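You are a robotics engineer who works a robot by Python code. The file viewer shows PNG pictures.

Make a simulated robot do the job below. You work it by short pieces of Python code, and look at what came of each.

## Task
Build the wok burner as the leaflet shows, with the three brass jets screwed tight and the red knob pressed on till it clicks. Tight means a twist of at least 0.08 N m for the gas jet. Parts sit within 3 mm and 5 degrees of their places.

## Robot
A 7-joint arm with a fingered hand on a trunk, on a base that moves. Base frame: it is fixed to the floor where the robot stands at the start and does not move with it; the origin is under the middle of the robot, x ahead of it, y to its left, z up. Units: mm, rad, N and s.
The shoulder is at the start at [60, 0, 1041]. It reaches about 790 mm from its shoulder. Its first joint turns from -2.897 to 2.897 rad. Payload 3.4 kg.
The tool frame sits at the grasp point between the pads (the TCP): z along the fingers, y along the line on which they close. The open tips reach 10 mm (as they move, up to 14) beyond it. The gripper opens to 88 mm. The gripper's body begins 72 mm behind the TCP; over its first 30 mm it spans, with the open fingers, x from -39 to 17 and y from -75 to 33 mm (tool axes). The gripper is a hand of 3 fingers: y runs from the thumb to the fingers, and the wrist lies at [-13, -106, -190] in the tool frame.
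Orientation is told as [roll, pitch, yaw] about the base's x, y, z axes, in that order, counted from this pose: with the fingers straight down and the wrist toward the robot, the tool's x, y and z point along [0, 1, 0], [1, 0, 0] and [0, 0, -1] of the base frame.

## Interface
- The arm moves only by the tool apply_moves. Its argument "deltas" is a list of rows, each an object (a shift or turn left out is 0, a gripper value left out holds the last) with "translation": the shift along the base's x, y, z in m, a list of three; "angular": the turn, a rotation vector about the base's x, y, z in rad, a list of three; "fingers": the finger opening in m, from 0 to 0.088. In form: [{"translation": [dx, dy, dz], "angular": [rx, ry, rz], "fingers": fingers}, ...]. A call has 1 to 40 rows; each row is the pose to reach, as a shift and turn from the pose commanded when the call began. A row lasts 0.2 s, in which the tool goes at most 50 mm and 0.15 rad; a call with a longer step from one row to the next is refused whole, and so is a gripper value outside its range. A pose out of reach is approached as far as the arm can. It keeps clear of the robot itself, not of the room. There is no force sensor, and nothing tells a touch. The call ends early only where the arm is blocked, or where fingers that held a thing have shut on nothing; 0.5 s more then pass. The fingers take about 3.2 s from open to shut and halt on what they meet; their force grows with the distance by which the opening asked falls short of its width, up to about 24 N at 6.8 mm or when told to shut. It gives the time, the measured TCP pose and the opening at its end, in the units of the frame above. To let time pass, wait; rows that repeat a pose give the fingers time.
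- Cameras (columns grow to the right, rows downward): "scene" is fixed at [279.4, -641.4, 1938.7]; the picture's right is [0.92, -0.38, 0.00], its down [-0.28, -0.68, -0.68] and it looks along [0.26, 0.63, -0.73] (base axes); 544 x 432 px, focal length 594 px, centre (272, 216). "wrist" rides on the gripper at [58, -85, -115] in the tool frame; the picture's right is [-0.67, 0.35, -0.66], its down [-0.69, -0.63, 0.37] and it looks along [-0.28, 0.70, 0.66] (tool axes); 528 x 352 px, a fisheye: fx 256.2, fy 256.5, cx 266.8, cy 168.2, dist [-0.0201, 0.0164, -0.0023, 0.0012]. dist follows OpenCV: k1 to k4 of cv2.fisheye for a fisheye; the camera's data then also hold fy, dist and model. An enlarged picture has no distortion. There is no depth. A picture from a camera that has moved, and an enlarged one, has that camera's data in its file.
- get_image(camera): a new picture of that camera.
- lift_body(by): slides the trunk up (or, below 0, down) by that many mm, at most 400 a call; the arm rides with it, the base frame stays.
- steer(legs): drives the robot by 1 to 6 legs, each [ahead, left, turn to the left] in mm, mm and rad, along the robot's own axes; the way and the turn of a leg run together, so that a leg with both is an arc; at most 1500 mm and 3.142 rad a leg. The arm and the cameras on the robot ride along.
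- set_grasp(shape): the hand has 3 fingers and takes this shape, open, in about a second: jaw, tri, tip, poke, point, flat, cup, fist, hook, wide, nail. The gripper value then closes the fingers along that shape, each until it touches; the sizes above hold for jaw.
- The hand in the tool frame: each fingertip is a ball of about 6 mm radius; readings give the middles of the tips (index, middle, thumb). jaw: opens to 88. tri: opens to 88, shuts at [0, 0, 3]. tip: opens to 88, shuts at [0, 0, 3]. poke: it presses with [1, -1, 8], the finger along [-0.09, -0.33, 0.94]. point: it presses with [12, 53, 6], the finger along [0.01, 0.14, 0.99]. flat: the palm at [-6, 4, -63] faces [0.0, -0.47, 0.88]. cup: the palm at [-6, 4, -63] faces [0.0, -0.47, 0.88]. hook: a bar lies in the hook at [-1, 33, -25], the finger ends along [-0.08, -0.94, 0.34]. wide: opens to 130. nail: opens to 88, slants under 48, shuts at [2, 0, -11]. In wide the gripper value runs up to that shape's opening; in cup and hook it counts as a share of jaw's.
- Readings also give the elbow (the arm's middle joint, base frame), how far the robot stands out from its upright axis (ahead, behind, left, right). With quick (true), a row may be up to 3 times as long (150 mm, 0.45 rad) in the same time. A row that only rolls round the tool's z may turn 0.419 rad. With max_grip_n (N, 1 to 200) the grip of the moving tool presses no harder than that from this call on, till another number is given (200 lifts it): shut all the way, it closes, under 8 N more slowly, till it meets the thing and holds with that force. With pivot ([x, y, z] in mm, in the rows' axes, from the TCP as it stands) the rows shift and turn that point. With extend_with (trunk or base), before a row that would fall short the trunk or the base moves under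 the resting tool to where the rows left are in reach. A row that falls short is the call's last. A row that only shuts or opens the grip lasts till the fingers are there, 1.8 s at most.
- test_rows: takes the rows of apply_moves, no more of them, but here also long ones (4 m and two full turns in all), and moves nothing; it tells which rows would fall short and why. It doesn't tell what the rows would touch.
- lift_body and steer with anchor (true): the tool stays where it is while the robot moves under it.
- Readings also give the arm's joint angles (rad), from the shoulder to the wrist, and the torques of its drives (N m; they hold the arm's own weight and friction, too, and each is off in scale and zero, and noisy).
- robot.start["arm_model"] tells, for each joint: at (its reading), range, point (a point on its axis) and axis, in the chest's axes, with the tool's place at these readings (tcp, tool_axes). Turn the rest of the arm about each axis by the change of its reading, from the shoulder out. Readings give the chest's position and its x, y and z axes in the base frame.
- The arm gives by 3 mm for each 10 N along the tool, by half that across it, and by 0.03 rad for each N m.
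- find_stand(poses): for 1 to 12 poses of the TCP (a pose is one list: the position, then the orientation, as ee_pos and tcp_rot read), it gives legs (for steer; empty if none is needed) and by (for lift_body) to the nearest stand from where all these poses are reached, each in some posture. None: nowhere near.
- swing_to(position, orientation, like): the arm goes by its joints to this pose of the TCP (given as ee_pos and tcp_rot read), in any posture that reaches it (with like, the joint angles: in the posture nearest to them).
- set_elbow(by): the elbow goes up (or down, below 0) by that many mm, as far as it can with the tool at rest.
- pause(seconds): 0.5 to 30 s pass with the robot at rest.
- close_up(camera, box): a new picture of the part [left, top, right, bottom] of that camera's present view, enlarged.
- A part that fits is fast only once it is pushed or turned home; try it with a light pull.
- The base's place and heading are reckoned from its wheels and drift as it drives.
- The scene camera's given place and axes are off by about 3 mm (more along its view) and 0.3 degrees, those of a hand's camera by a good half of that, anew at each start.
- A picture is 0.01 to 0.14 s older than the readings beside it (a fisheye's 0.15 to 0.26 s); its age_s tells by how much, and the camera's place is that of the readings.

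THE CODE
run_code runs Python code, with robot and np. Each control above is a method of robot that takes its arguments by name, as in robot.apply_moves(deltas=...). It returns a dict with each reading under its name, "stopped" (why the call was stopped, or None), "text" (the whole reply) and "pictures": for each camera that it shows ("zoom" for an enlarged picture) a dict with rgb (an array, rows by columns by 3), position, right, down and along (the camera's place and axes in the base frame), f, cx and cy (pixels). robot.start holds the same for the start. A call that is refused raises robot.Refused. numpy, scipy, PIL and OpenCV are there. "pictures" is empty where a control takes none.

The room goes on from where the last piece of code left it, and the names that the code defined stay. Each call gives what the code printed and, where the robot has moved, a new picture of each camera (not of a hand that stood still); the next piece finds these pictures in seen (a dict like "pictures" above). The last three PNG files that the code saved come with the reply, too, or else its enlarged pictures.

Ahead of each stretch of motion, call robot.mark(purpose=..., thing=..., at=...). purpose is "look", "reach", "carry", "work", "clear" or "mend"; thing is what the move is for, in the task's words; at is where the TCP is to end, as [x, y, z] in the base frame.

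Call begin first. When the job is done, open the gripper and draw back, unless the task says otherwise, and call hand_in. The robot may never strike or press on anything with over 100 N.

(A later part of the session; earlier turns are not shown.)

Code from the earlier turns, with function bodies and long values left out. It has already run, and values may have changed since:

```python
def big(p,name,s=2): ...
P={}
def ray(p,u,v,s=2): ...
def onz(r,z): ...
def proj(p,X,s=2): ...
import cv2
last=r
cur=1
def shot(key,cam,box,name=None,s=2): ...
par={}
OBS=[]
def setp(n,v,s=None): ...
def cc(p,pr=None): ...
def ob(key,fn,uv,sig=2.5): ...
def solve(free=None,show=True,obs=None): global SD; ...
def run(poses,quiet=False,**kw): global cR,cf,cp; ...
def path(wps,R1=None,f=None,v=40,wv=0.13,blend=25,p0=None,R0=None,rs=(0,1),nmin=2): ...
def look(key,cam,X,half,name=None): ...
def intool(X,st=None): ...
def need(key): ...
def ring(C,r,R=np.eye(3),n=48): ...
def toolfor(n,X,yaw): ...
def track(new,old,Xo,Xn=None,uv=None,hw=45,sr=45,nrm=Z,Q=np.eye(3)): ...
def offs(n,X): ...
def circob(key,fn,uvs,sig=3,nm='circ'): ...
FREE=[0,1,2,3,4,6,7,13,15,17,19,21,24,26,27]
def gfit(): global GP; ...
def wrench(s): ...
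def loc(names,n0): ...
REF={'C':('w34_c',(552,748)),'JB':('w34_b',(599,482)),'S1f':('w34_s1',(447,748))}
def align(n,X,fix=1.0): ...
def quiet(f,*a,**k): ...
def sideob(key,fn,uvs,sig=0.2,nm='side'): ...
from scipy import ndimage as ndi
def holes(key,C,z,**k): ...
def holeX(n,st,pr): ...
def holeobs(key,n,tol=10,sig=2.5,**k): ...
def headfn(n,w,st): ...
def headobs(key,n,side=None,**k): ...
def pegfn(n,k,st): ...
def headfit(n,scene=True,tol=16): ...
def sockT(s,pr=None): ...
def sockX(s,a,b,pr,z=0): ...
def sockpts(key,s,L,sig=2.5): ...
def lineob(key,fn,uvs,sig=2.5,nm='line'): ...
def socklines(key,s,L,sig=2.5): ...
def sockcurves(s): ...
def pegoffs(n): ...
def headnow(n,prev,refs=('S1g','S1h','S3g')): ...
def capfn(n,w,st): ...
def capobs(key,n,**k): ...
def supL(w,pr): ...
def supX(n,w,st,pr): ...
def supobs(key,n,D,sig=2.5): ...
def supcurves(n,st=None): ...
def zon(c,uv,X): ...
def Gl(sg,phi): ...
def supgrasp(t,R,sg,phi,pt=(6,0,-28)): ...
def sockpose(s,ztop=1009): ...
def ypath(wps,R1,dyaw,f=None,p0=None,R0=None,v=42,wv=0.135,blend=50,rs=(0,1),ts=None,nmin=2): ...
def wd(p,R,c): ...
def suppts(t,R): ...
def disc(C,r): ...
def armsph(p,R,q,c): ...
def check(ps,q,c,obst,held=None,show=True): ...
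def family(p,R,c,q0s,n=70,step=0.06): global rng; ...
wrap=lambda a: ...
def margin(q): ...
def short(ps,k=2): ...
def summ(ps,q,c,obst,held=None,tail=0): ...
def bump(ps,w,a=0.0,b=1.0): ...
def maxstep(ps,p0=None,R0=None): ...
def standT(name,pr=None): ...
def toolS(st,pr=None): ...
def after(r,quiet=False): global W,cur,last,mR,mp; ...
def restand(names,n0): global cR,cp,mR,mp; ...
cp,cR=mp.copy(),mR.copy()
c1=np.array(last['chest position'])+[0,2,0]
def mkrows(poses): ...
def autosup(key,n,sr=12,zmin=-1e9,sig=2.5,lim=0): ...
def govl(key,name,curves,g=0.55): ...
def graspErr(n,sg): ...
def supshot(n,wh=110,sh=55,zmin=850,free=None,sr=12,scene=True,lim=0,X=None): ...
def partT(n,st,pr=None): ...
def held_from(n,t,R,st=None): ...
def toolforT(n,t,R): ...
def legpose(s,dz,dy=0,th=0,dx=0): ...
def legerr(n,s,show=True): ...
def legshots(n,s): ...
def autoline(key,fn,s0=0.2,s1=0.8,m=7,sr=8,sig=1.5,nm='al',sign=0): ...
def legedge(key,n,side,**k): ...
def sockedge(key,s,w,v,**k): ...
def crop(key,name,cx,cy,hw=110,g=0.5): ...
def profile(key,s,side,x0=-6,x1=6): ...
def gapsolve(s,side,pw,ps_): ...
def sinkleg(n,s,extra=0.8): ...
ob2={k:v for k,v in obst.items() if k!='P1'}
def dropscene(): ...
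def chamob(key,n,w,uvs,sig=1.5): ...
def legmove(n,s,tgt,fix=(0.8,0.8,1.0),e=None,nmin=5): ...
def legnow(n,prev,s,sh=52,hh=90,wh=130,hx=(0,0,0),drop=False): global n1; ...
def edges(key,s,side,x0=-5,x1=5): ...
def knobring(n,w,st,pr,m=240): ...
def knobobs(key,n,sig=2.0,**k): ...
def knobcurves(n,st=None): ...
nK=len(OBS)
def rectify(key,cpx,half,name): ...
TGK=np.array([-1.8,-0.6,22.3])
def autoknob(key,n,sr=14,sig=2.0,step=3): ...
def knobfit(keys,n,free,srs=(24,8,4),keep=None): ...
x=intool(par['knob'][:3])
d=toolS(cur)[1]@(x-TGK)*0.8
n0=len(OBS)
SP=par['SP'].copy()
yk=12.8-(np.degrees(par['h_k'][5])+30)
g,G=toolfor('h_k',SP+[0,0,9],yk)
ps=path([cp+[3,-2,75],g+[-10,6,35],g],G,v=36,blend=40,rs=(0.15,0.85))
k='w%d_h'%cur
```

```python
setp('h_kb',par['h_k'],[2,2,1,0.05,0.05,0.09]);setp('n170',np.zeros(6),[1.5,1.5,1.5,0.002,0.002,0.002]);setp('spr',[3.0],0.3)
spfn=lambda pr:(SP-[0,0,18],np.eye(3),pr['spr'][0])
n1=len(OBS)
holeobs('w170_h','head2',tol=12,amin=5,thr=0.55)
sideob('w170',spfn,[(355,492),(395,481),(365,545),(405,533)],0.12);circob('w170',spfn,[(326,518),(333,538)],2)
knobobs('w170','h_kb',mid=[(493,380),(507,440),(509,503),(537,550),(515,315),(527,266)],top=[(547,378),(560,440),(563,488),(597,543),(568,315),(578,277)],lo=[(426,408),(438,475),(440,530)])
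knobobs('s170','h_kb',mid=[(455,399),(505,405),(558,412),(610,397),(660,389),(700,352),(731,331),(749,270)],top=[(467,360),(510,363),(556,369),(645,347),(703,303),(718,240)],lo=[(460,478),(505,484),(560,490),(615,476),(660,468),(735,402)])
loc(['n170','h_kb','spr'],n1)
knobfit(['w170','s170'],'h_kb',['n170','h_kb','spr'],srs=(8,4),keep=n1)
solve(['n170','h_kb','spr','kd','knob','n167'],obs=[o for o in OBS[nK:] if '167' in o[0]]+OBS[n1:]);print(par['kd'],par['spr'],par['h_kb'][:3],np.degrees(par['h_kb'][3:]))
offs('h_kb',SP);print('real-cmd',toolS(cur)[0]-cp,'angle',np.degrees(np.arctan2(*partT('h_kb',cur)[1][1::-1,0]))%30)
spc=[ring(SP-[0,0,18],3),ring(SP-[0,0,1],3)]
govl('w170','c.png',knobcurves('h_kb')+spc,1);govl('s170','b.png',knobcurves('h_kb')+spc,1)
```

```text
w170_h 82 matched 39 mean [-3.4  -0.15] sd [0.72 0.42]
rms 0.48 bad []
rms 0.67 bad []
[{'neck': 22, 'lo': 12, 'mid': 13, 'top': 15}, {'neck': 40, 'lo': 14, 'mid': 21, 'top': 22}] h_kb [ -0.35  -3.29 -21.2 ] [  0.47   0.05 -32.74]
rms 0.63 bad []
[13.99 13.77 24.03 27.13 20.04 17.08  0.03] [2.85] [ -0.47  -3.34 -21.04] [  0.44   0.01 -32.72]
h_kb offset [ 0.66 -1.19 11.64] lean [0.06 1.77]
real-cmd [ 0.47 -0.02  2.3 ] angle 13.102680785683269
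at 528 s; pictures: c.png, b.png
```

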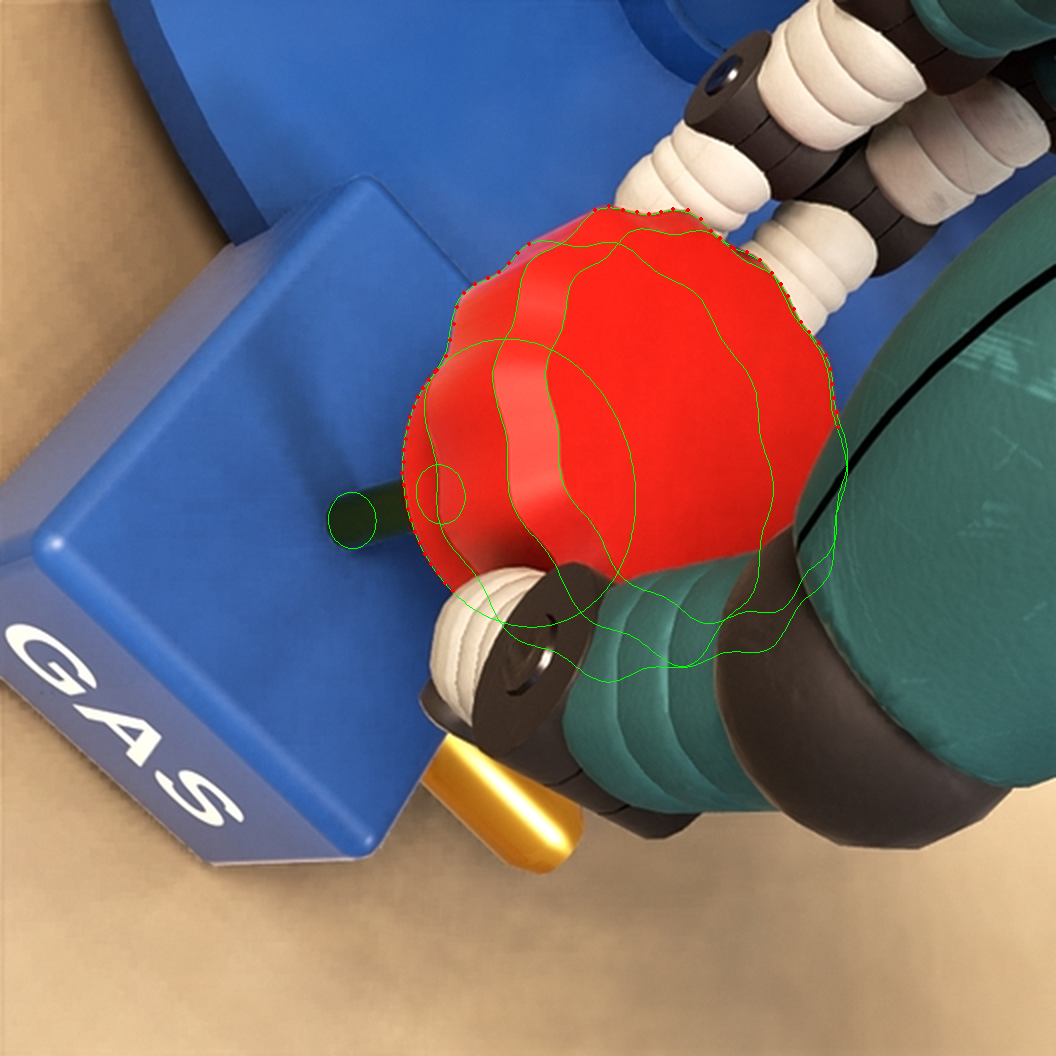

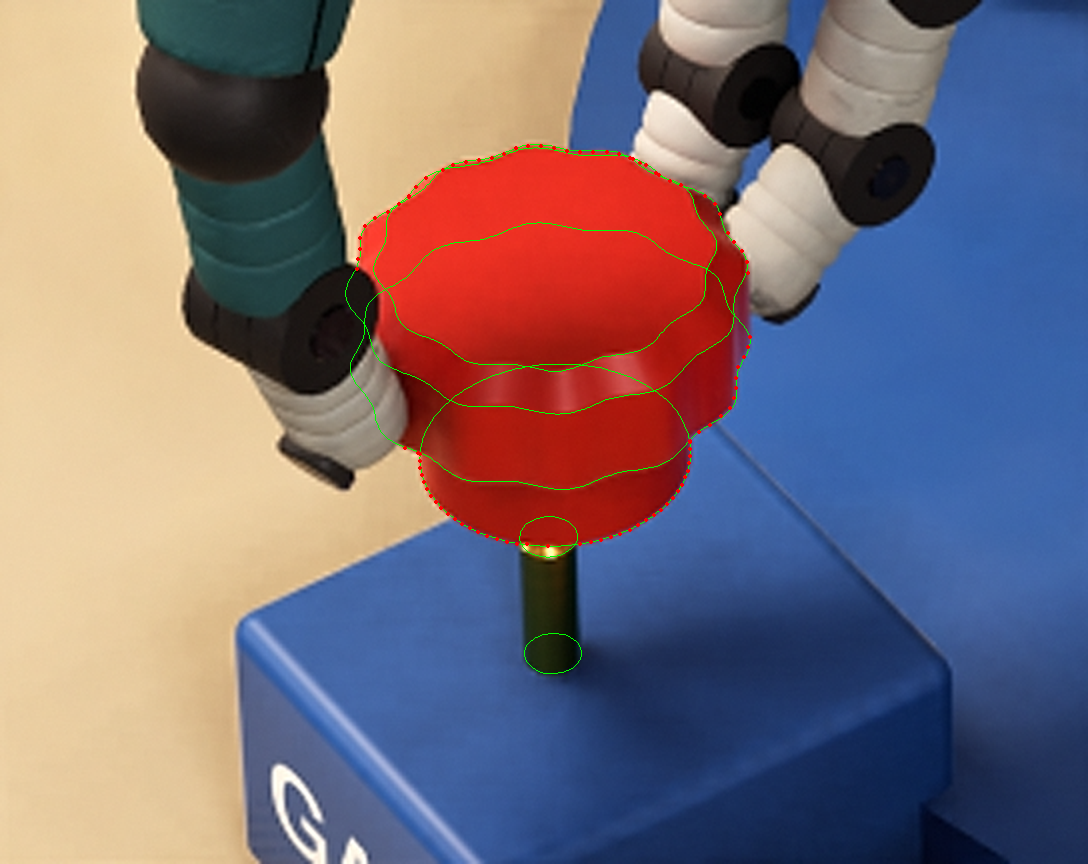

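```python
cw=cc(P['w170'])
for nm,uv in (('VA',(45,545)),('VB',(365,850)),('VD',(365,182))):
    setp(nm,onz(ray(cw,*uv),859.0),1);REF[nm]=('w170',uv)
def knobnow(n,prev,hand=True):
    global n1
    setp(n,par[prev],[1,1,3,0.03,0.03,0.05]);setp('n%d'%cur,par['n170'],[1.5,1.5,1.5,0.002,0.002,0.002]);n1=len(OBS)
    kw,ks,kh='w%d'%cur,'s%d'%cur,'w%d_h'%cur
    look(ks,'scene',SP+[0,0,4],22);look(kw,'wrist',SP+[0,0,2],80);look(kh,'wrist',par['head2'][:3]+[0,0,-15],90)
    quiet(holeobs,kh,'head2',tol=12,amin=5,thr=0.55);sc_=[]
    for nm in('VA','VB','VD'):
        uv,sc=track(kw,REF[nm][0],par[nm],uv=REF[nm][1],hw=17,sr=20);sc_.append(round(sc,2))
        if sc>0.9: ob(kw,nm,uv,1.5)
    quiet(loc,['n%d'%cur],n1)
    knobfit([kw,ks],n,['n%d'%cur,n],srs=(26,10,4),keep=n1);e=offs(n,SP)
    print(sc_,'real-cmd',toolS(cur)[0]-cp,'angle',np.degrees(np.arctan2(*partT(n,cur)[1][1::-1,0]))%30)
    govl(kw,'c.png',knobcurves(n)+spc,1);govl(ks,'b.png',knobcurves(n)+spc,1);return e
g,R1=align('h_kb',SP+[0,0,2.2])
r=run(path([cp+(g-cp)*[1,1,0.4],g],R1,nmin=4,blend=3,rs=(0,0.55)));gfit();wrench(cur)
e=knobnow('h_kc','h_kb')
```

```text
st 171 t 529.1 stopped None | tcp [654.73 394.2  899.06] rpy [-0.6   0.3  15.73] | err [ 0.95 -1.43  0.38] [-0.29 -0.1   0.02] w 34.2
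   tips [[5.1, 22.2, 3.0], [-8.9, 22.6, 2.8], [0.0, -24.9, 1.7]] q [-0.595, 0.328, 0.047, 1.988, -0.934, 0.419, 1.326] trunk [-514.0, 76.0]
   EXTRA ["joints allow a turn about the tool's z of: [2.269, -0.349]"]
res [0.256, 0.395, 0.157, 0.185, 0.048, 0.08, 0.034]
st 171 hand applies F [ 0.7  0.6 -1.5] M [-0.0, -0.026, -0.056] +- [1.   0.79 1.2  0.07]
rms 0.47 bad []
[{'neck': 22, 'lo': 12, 'mid': 15, 'top': 14}, {'neck': 41, 'lo': 14, 'mid': 28, 'top': 17}] h_kc [ -0.78  -3.17 -20.93] [  0.47   0.61 -33.18]
h_kc offset [-1.29 -0.76  0.54] lean [0.7  0.38]
[0.98, 0.97, 0.88] real-cmd [-0.42 -0.77  0.52] angle 12.49178360693406
at 529 s; pictures: scene, wrist, c.png, b.png
```

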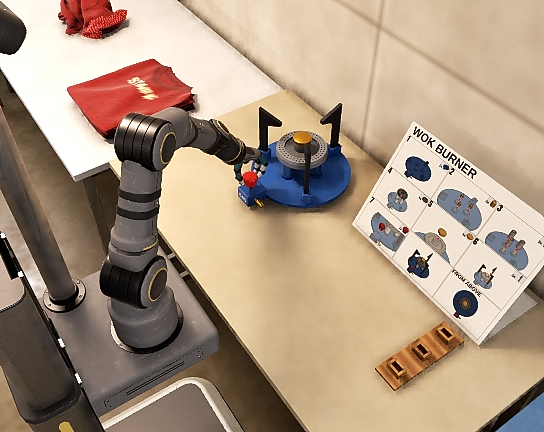

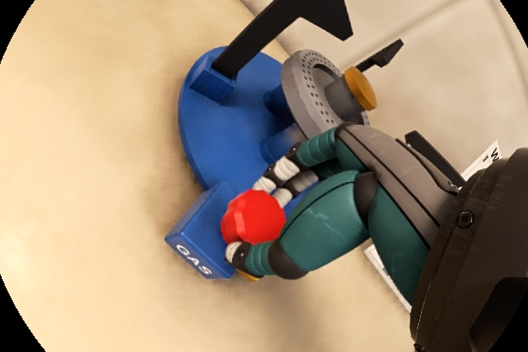

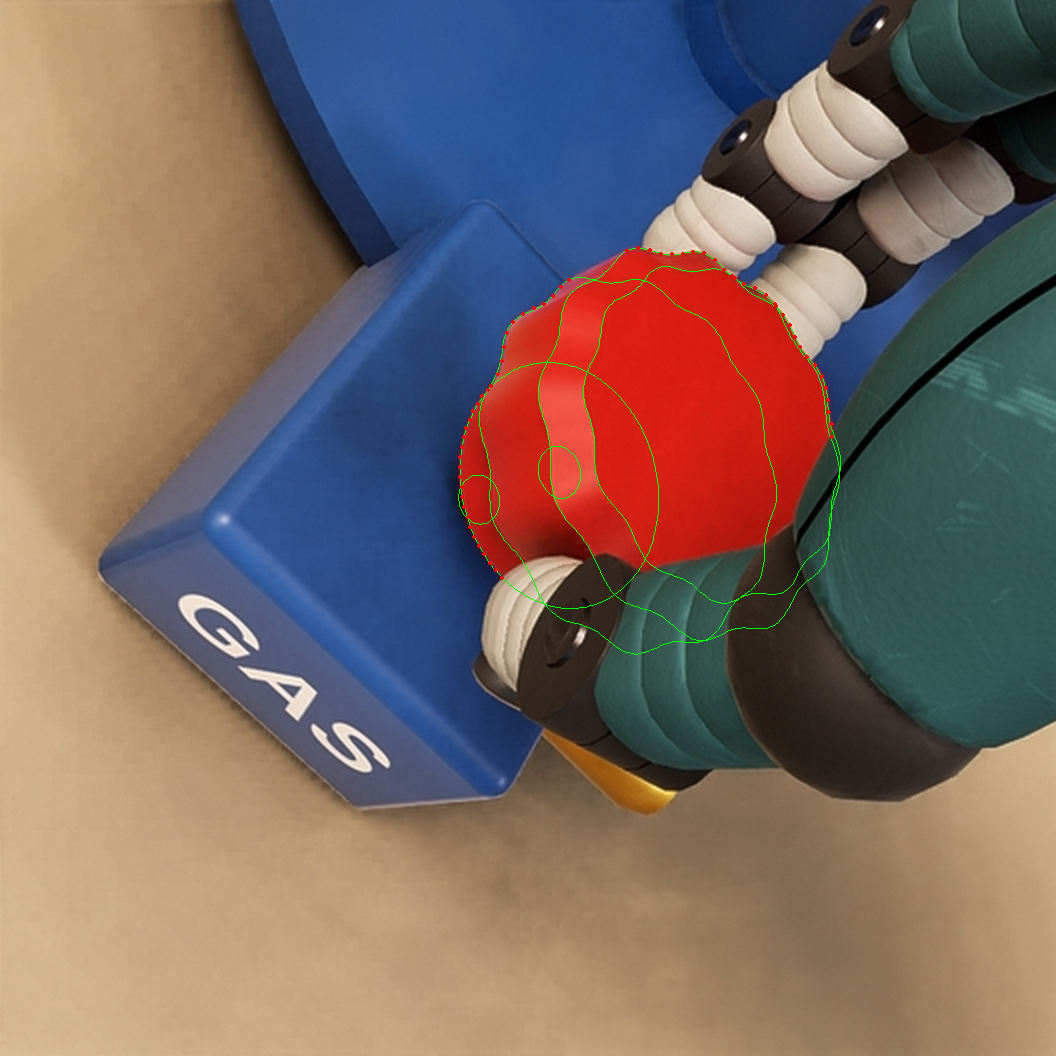

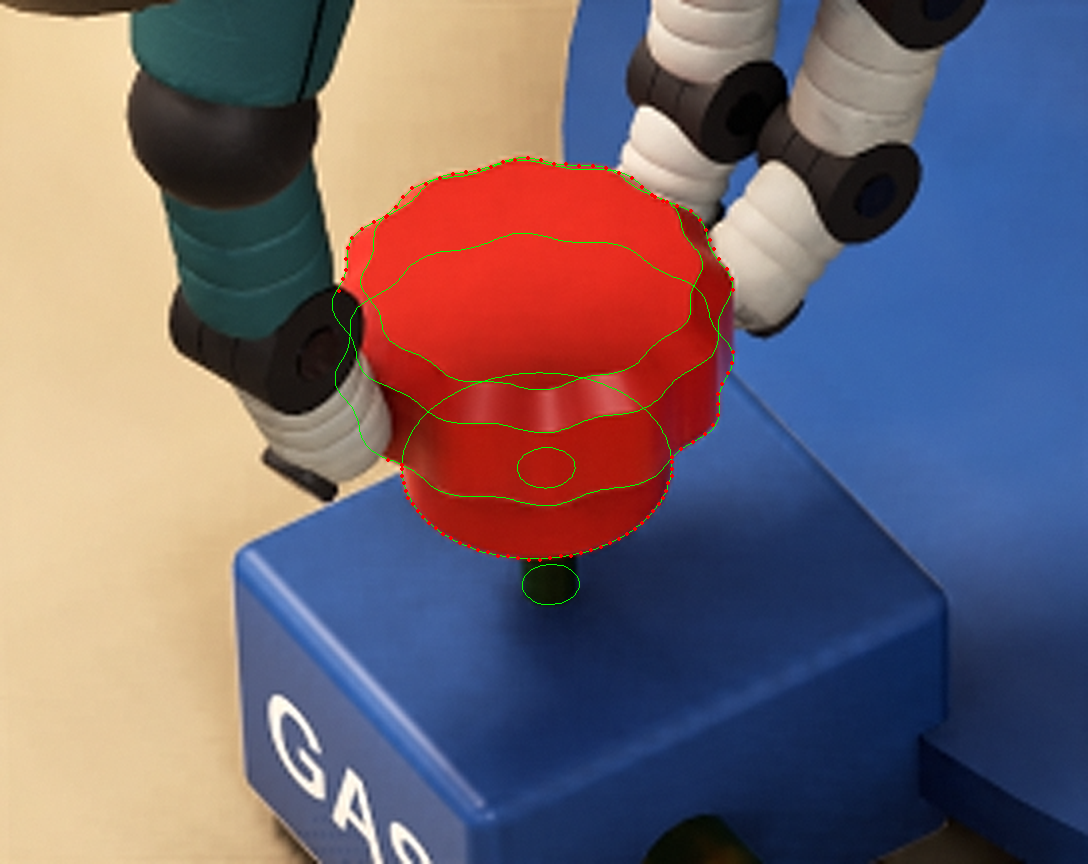

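```python
r=run([(cp+[1.0,0.7,0],cR,None),(cp+[1.05,0.7,-1.2],cR,None),(cp+[1.05,0.7,-3.5],cR,None),(cp+[1.05,0.7,-6],cR,None)]);wrench(cur)
e=knobnow('h_kd','h_kc')
```

```text
st 172 t 530.5 stopped None | tcp [656.61 396.95 891.98] rpy [-0.56  0.33 15.84] | err [ 1.78  0.62 -0.71] [-0.27 -0.06  0.13] w 34.2
   tips [[4.9, 20.3, 3.1], [-8.9, 22.6, 2.8], [-1.0, -26.1, 2.0]] q [-0.604, 0.353, 0.037, 1.979, -0.955, 0.407, 1.349] trunk [-514.0, 76.0]
   EXTRA ["joints allow a turn about the tool's z of: [2.269, -2.967]"]
st 172 hand applies F [ 0.   0.1 -0.1] M [0.021, -0.024, -0.021] +- [1.01 0.79 1.22 0.07]
rms 0.31 bad []
[{'neck': 20, 'lo': 13, 'mid': 15, 'top': 14}, {'neck': 41, 'lo': 14, 'mid': 27, 'top': 17}] h_kd [ -1.33  -3.54 -20.67] [ -0.57   0.61 -32.98]
h_kd offset [ 0.27  0.05 -6.03] lean [0.54 1.39]
[0.98, 0.96, 0.59] real-cmd [ 0.57 -0.16 -0.32] angle 12.76038865167903
at 530 s; pictures: scene, wrist, c.png, b.png
```

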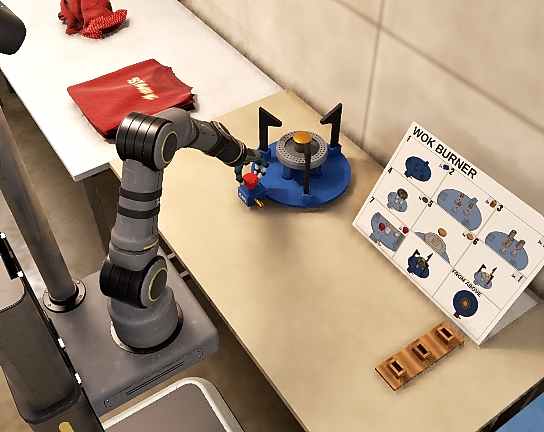

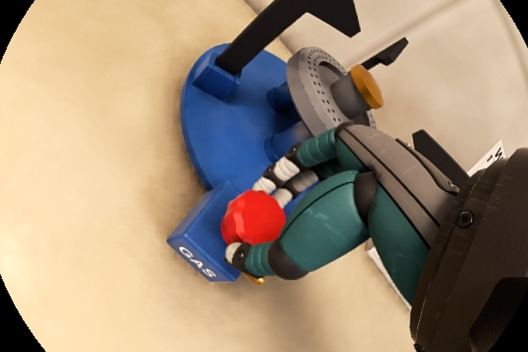

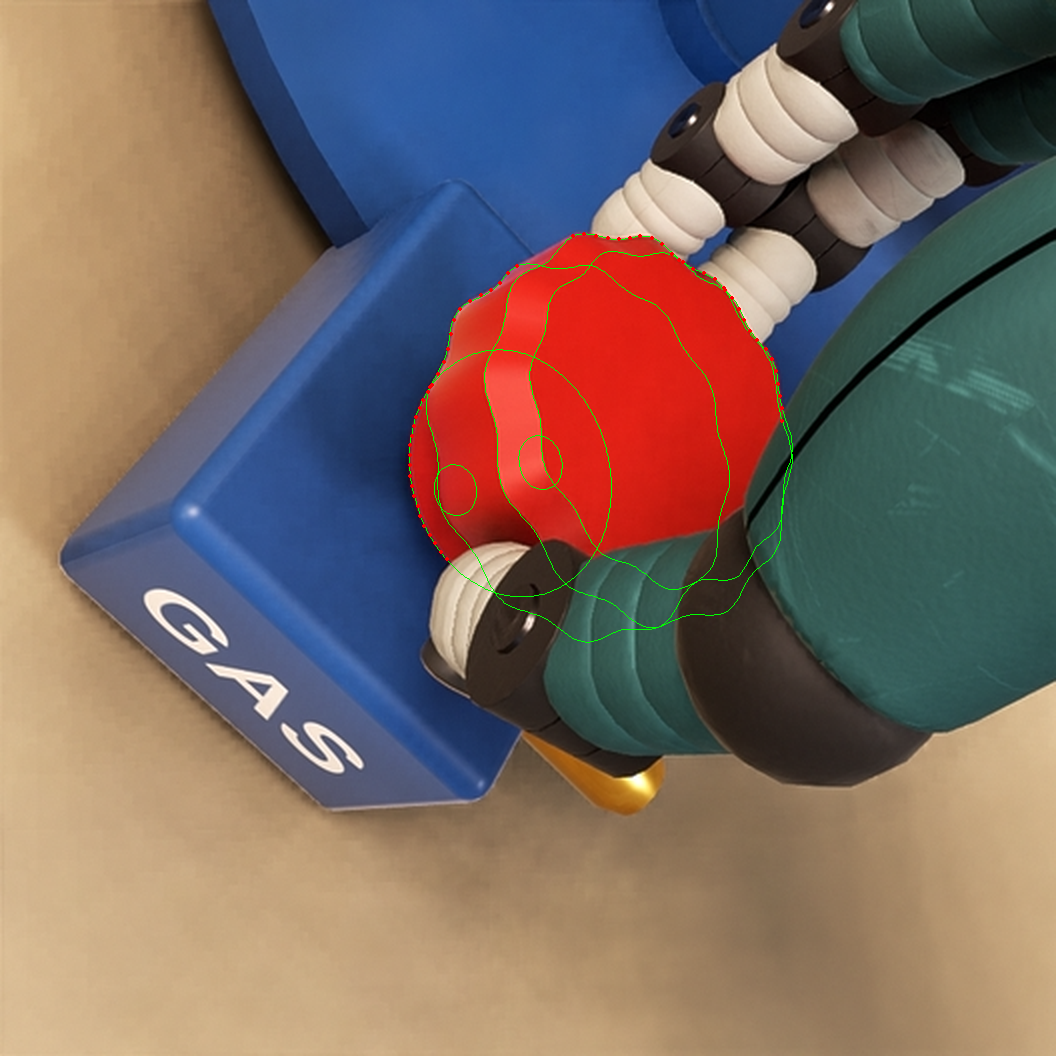

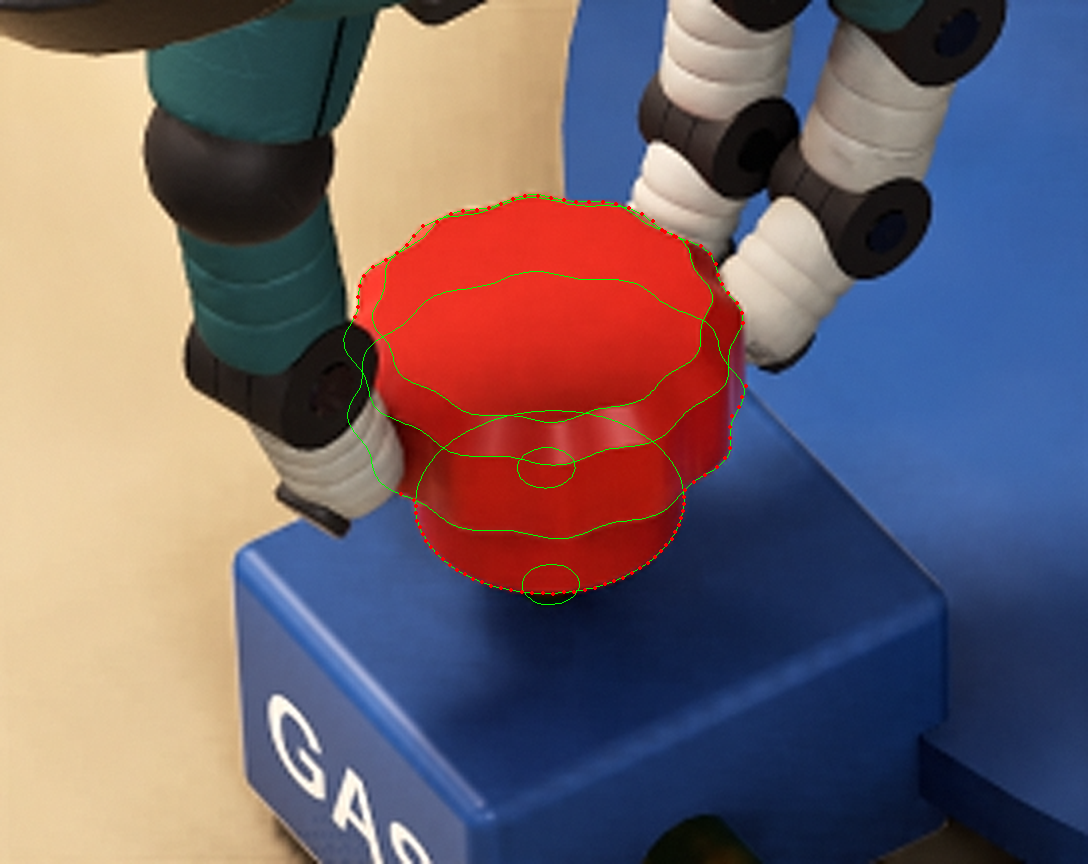

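```python
robot.mark(purpose="work",thing="red knob",at=[float(x) for x in cp-[0,0,12]])
r=run(path([cp+[-0.4,-0.4,-10]],nmin=5,f=0),max_grip_n=18);wrench(cur)
e=knobnow('h_ke','h_kd')
```

```text
st 173 t 532.0 stopped None | tcp [655.45 396.45 885.69] rpy [-0.57  0.13 15.73] | err [1.02 0.53 3.01] [-0.22 -0.26  0.02] w 30.7
   tips [[5.2, 20.2, 2.8], [-10.1, 20.4, 3.2], [0.4, -24.9, 2.6]] q [-0.627, 0.367, 0.014, 1.988, -0.997, 0.387, 1.4] trunk [-514.0, 76.0]
   EXTRA ["joints allow a turn about the tool's z of: [2.443, -2.967]"]
st 173 hand applies F [ 0.4 -1.2 -7.3] M [-0.013, 0.006, -0.003] +- [1.02 0.8  1.26 0.07]
rms 0.82 bad []
[{'neck': 19, 'lo': 13, 'mid': 15, 'top': 12}, {'neck': 37, 'lo': 13, 'mid': 29, 'top': 14}] h_ke [ -1.11  -3.21 -19.64] [  0.58   0.07 -34.21]
h_ke offset [ -0.18  -0.05 -12.19] lean [0.1 0. ]
[0.96, 0.95, 0.49] real-cmd [ 0.3  -0.28  2.51] angle 11.510370512016483
at 532 s; pictures: scene, wrist, c.png, b.png
```

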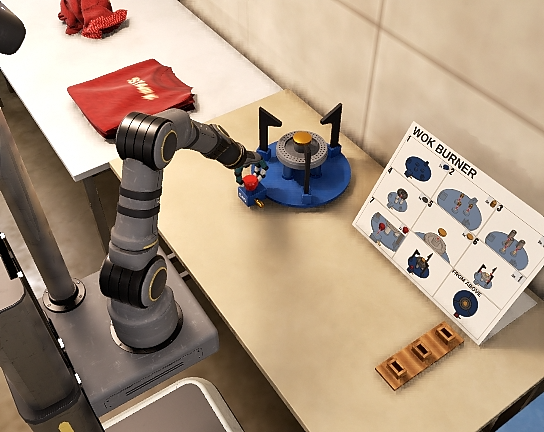

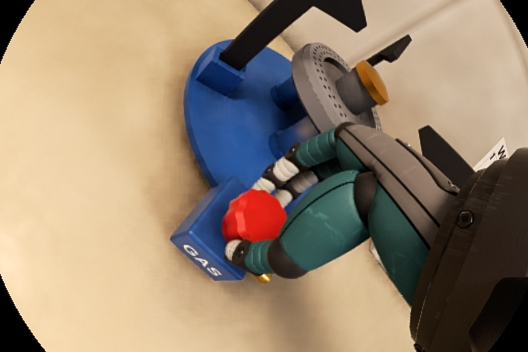

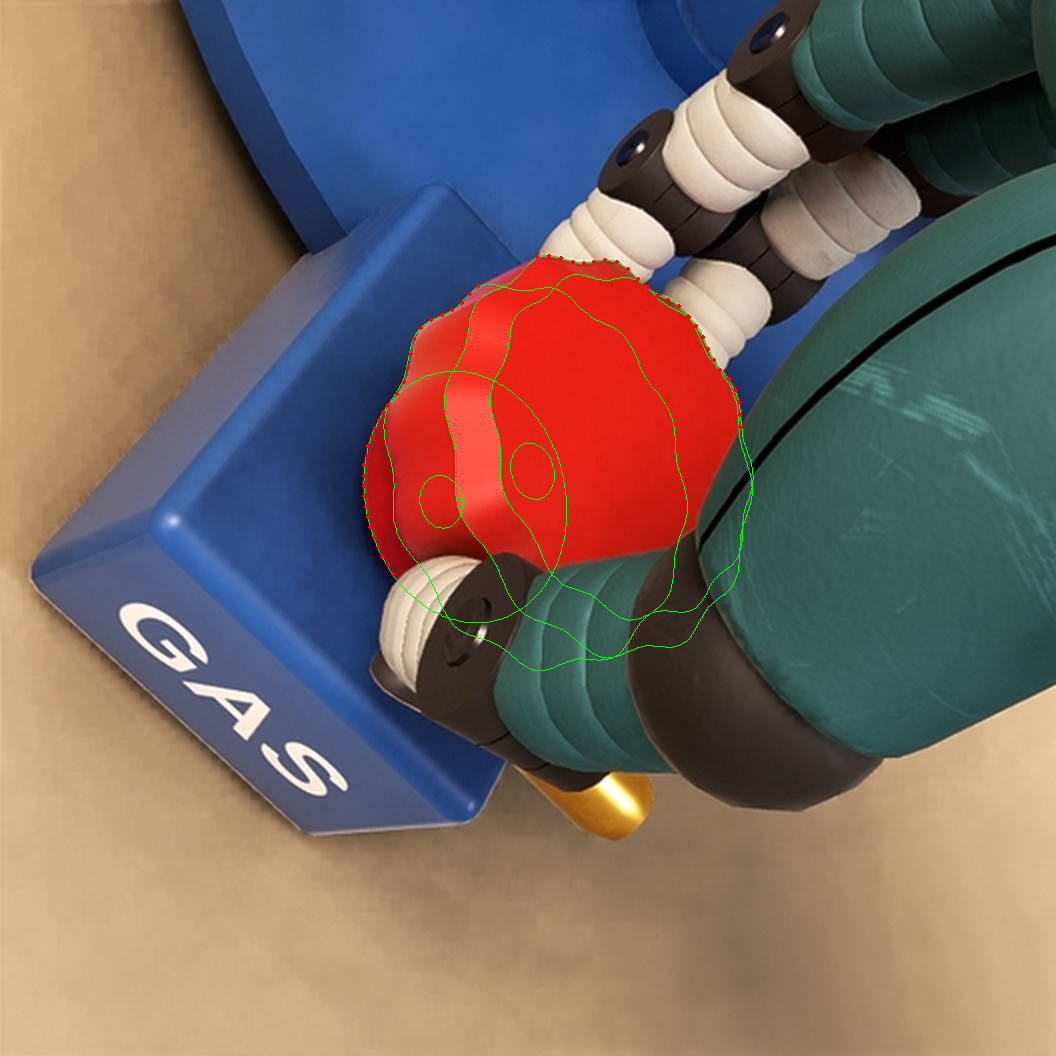

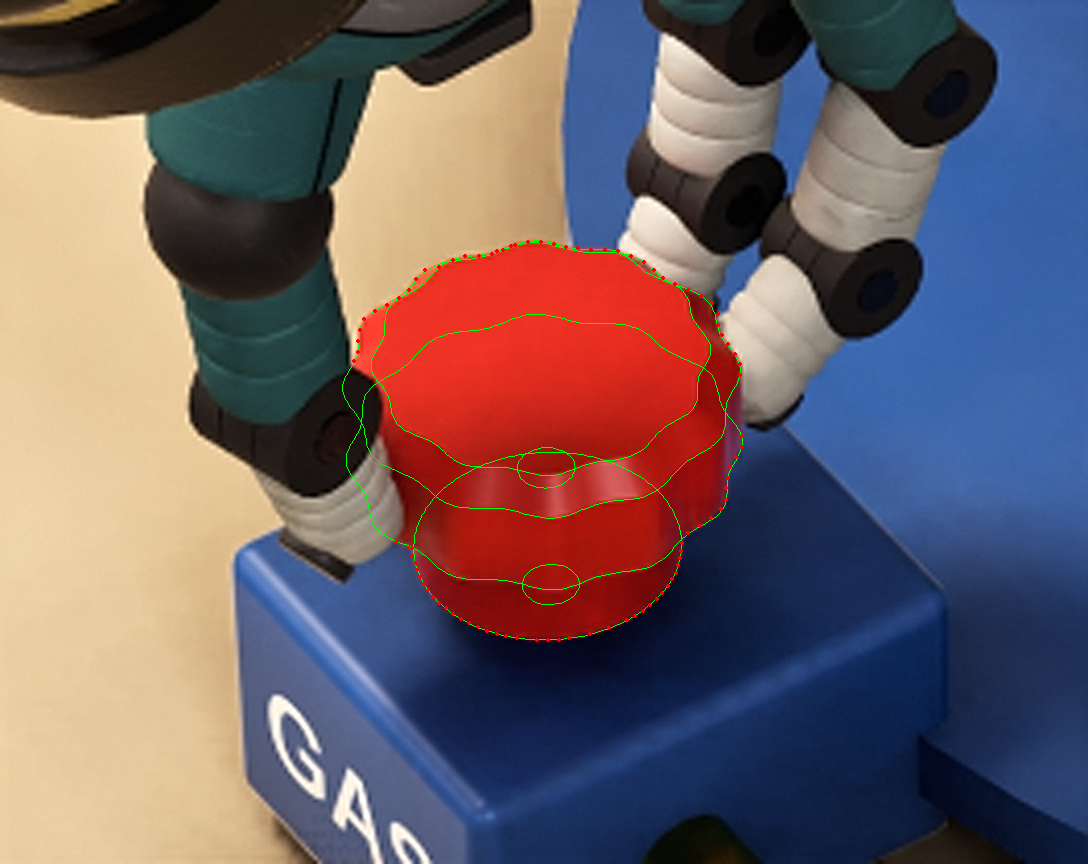

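```python
r=run(path([cp+[0,0,-5]],nmin=4));wrench(cur)
e=knobnow('h_kf','h_ke')
```

```text
st 174 t 533.1 stopped None | tcp [654.84 396.7  883.06] rpy [-0.44 -0.08 15.84] | err [0.41 0.78 5.38] [-0.03 -0.42  0.12] w 30.2
   tips [[5.2, 20.2, 2.8], [-10.1, 20.4, 3.2], [-0.2, -24.1, 2.1]] q [-0.634, 0.368, 0.005, 1.991, -1.012, 0.379, 1.419] trunk [-514.0, 76.0]
   EXTRA ["joints allow a turn about the tool's z of: [2.443, -2.967]"]
st 174 hand applies F [ -0.4  -2.  -16.1] M [0.002, -0.023, -0.062] +- [1.03 0.81 1.27 0.07]
rms 0.36 bad []
[{'neck': 20, 'lo': 12, 'mid': 15, 'top': 13}, {'neck': 39, 'lo': 12, 'mid': 30, 'top': 16}] h_kf [ -0.99  -3.22 -18.89] [  0.57   0.3  -33.99]
h_kf offset [ -0.19  -0.04 -12.22] lean [ 0.21 -0.01]
[0.95, 0.95, 0.48] real-cmd [ 0.14 -0.33  6.74] angle 11.744756816964514
at 533 s; pictures: scene, wrist, c.png, b.png
```

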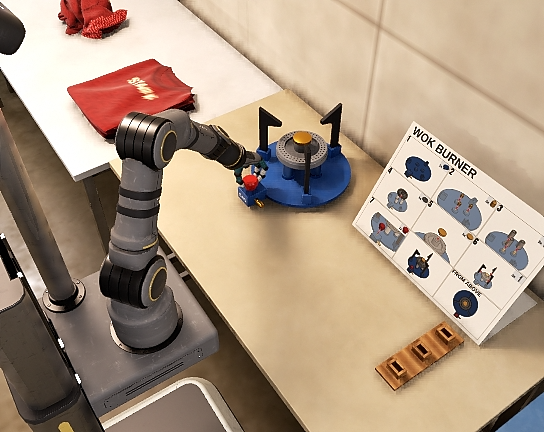

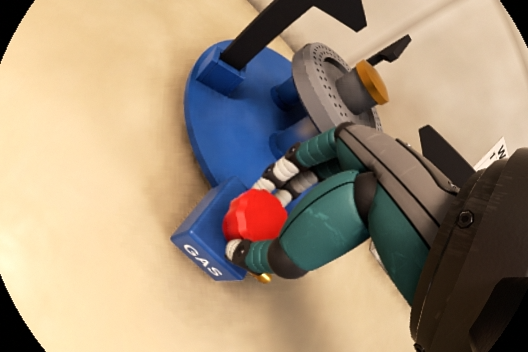

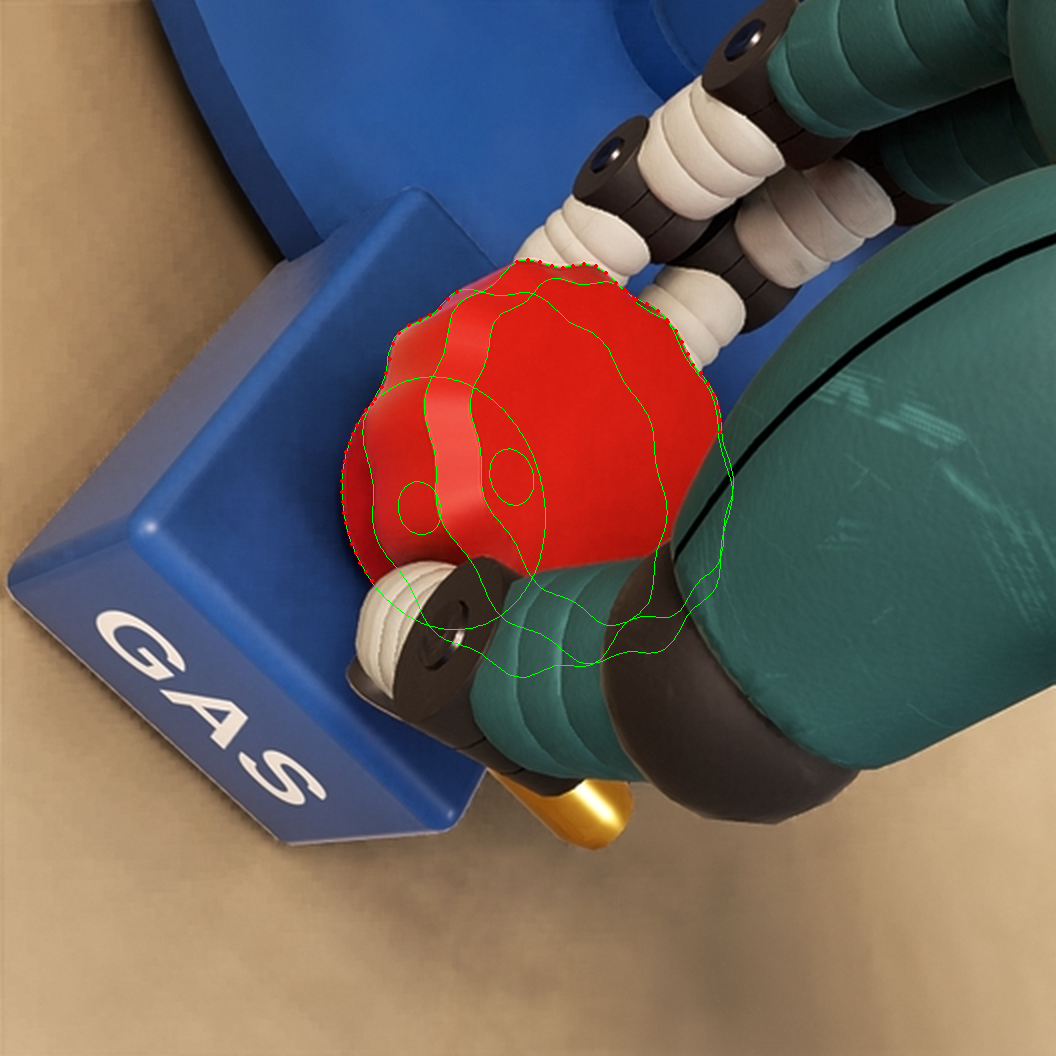

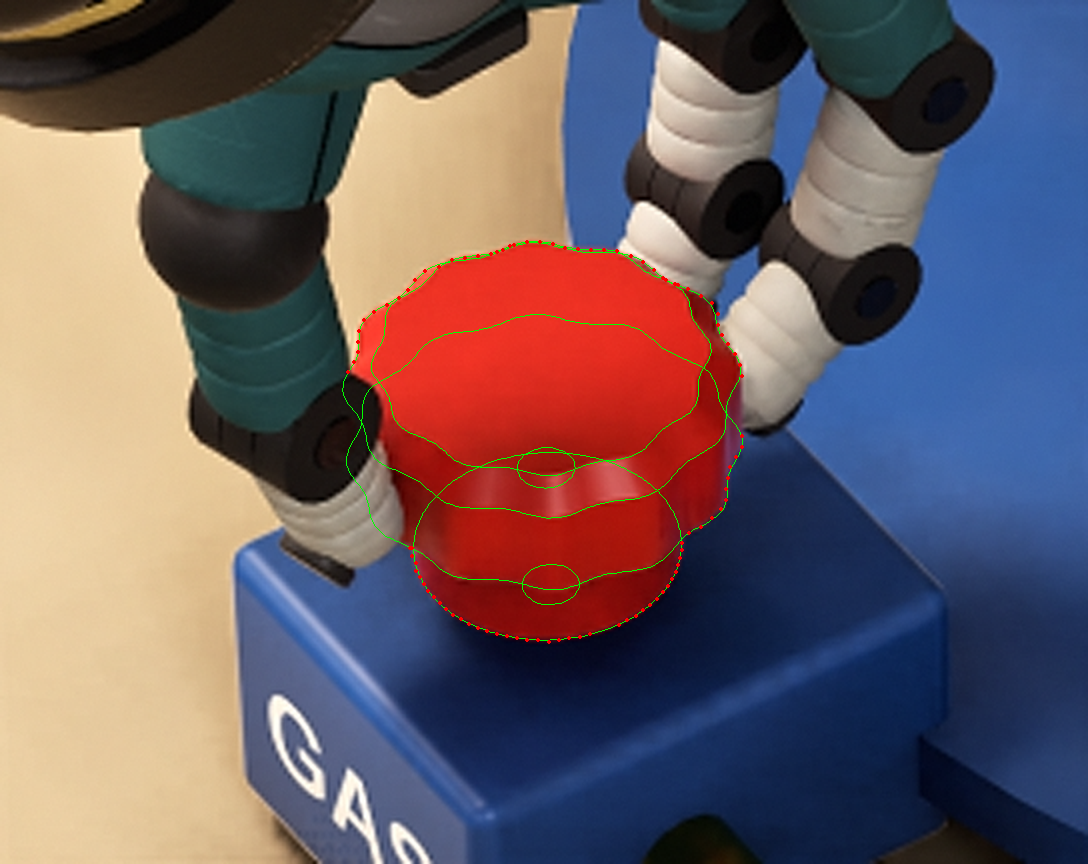

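```python
shot('s_l9','scene',[402,260,422,276])
rectify('s_l8',(480,450),42,'a.png');rectify('s_l8',(345,560),12,'b.png');print(P['s_l9']['f'],P['s_l8']['f'])
big(P['s_l9'],'c.png')
```

```text
9495.3 6409.3
at 533 s; pictures: a.png, b.png, c.png
```

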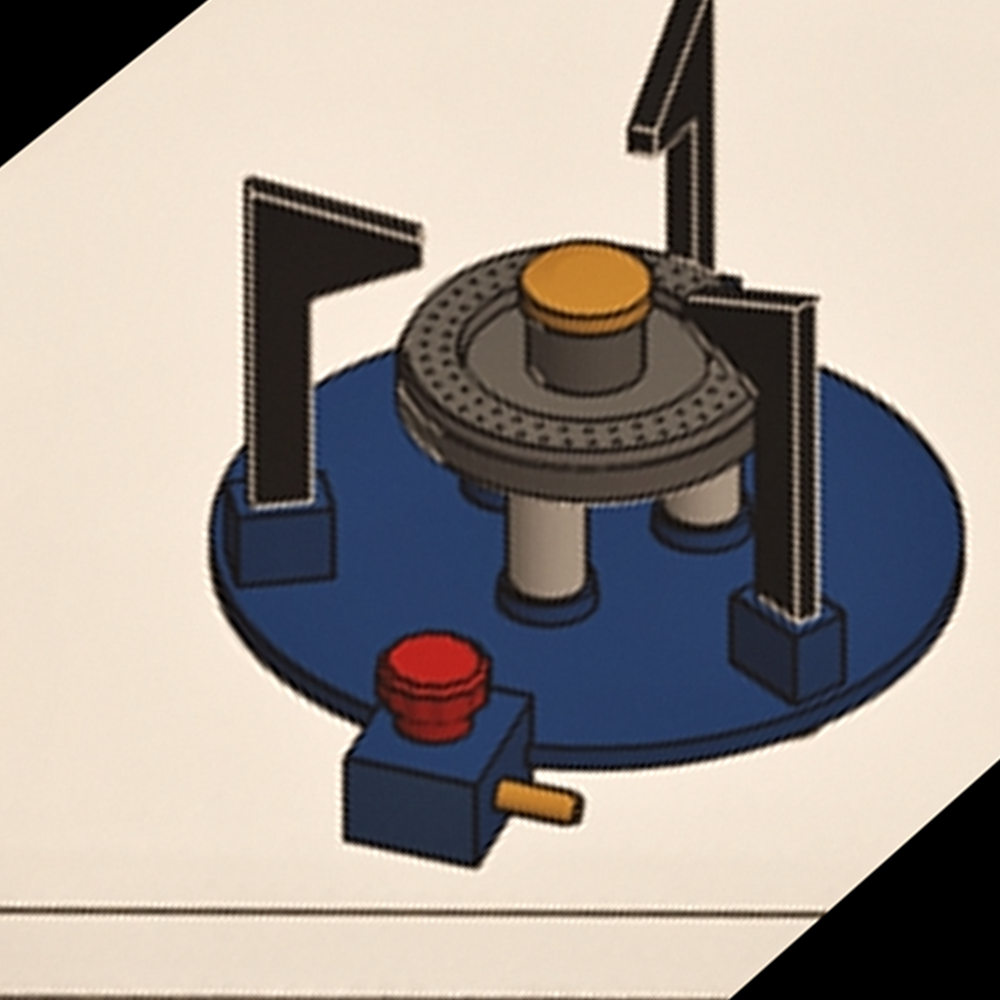

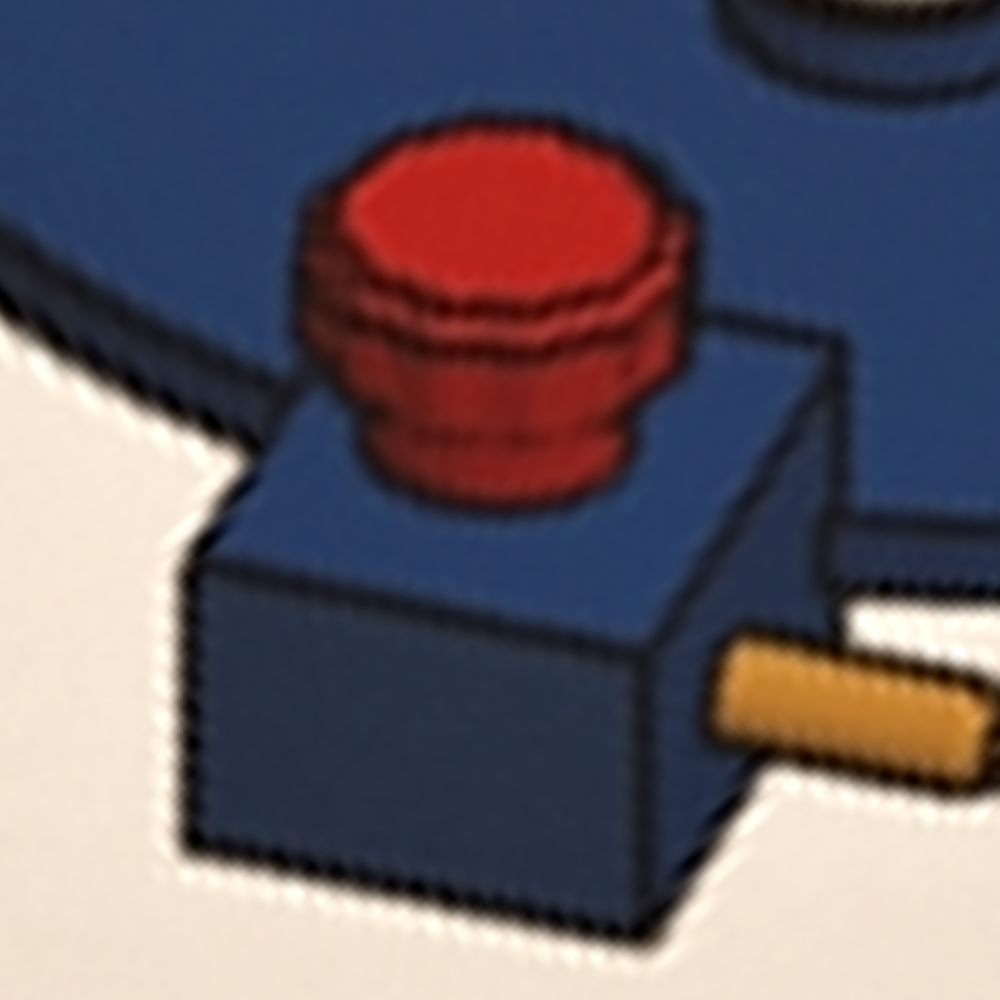

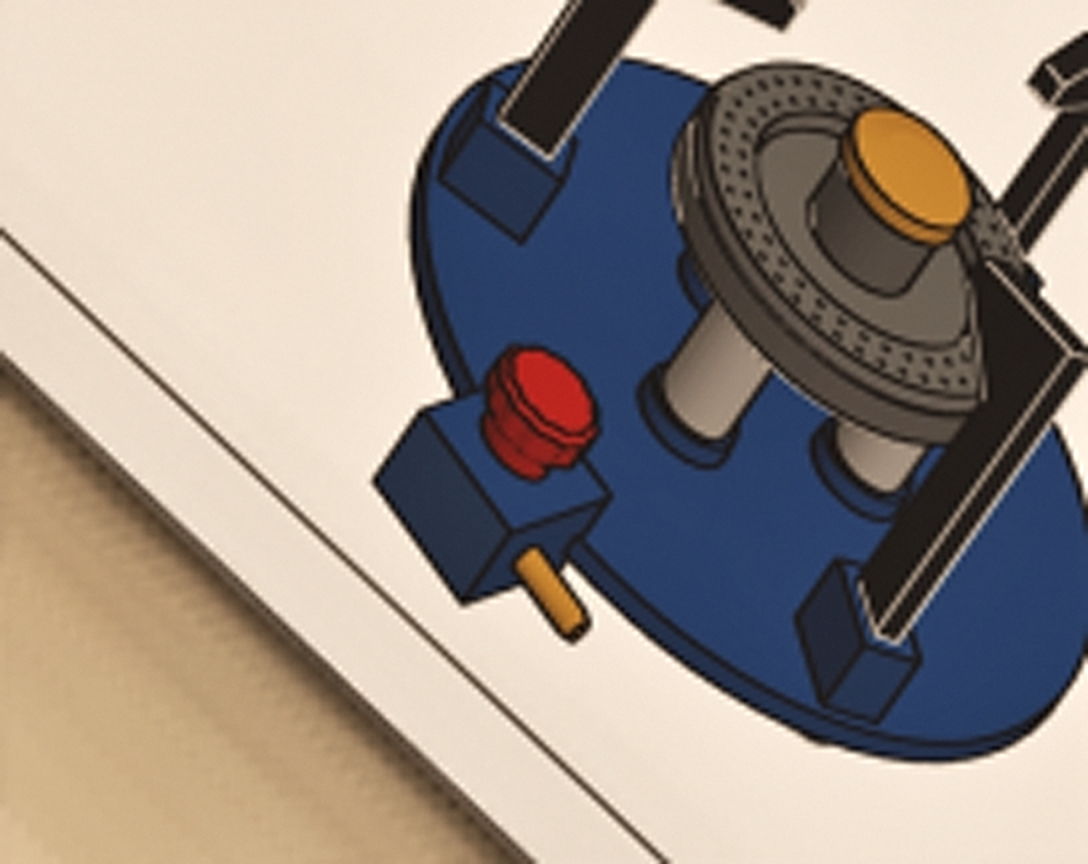

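```python
print(cp, cur)
print(wrench(cur))
```

```text
[654.43 395.92 877.69] 174
st 174 hand applies F [ -0.4  -2.  -16.1] M [0.002, -0.023, -0.062] +- [1.03 0.81 1.27 0.07]
[ -0.41  -2.03 -16.15   0.    -0.02  -0.06]
at 533 s; pictures: none, as the robot has not moved
```

```python
tgt=cp+[0,0,11.5]
robot.mark(purpose='work',thing='red knob',at=[float(x) for x in tgt])
r=run(path([tgt],nmin=5))
wrench(cur)
knobnow('h_kg','h_kf')
print(r['text'])
```

```text
st 175 t 534.7 stopped None | tcp [655.88 396.28 886.09] rpy [-0.6   0.42 15.69] | err [ 1.45  0.35 -3.1 ] [-0.32  0.01 -0.02] w 29.4
   tips [[5.9, 20.1, 2.4], [-10.1, 20.4, 3.2], [-0.2, -24.1, 2.1]] q [-0.621, 0.36, 0.019, 1.99, -0.983, 0.394, 1.388] trunk [-514.0, 76.0]
   EXTRA ["joints allow a turn about the tool's z of: [2.269, -2.967]"]
st 175 hand applies F [ 1.4 -0.4  4. ] M [-0.005, -0.021, -0.011] +- [1.02 0.8  1.25 0.07]
rms 0.34 bad []
[{'neck': 21, 'lo': 13, 'mid': 15, 'top': 13}, {'neck': 37, 'lo': 13, 'mid': 27, 'top': 16}] h_kg [ -0.83  -2.92 -21.1 ] [  0.77  -0.21 -33.73]
h_kg offset [ -0.18  -0.06 -12.16] lean [ 0.14 -0.05]
[0.96, 0.96, 0.51] real-cmd [ 0.21 -0.56 -2.51] angle 11.883782542886447
time_s: 534.7
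ee_pos: [655.9, 393.5, 887.2]
tcp_rot: [-0.011, 0.006, 0.271]
gripper_width: 29.4
shape: jaw
fingertips: [[5.9, 20.1, 2.4], [-10.1, 20.4, 3.2], [-0.2, -24.1, 2.1]]
joint angles: [-0.621, 0.36, 0.019, 1.99, -0.983, 0.394, 1.388]
joint torques: [0.14, -10.99, -0.91, -5.77, -0.55, -0.13, 0.05]
elbow: [392.0, 174.8, 1273.4]
joints allow a turn about the tool's z of: [2.269, -2.967]
trunk travel left (down, up): [-514.0, 76.0]
robot x, y, heading: [247.4, 74.2, 0.175]
stands out: [512.0, 275.0, 310.0, 256.0]
chest position: [243.1, 77.0, 1039.8]
chest axes: [[0.9852, 0.1713, 0.0001], [-0.1713, 0.9852, -0.0013], [-0.0003, 0.0012, 1.0]]
at 535 s; pictures: scene, wrist, c.png, b.png
```

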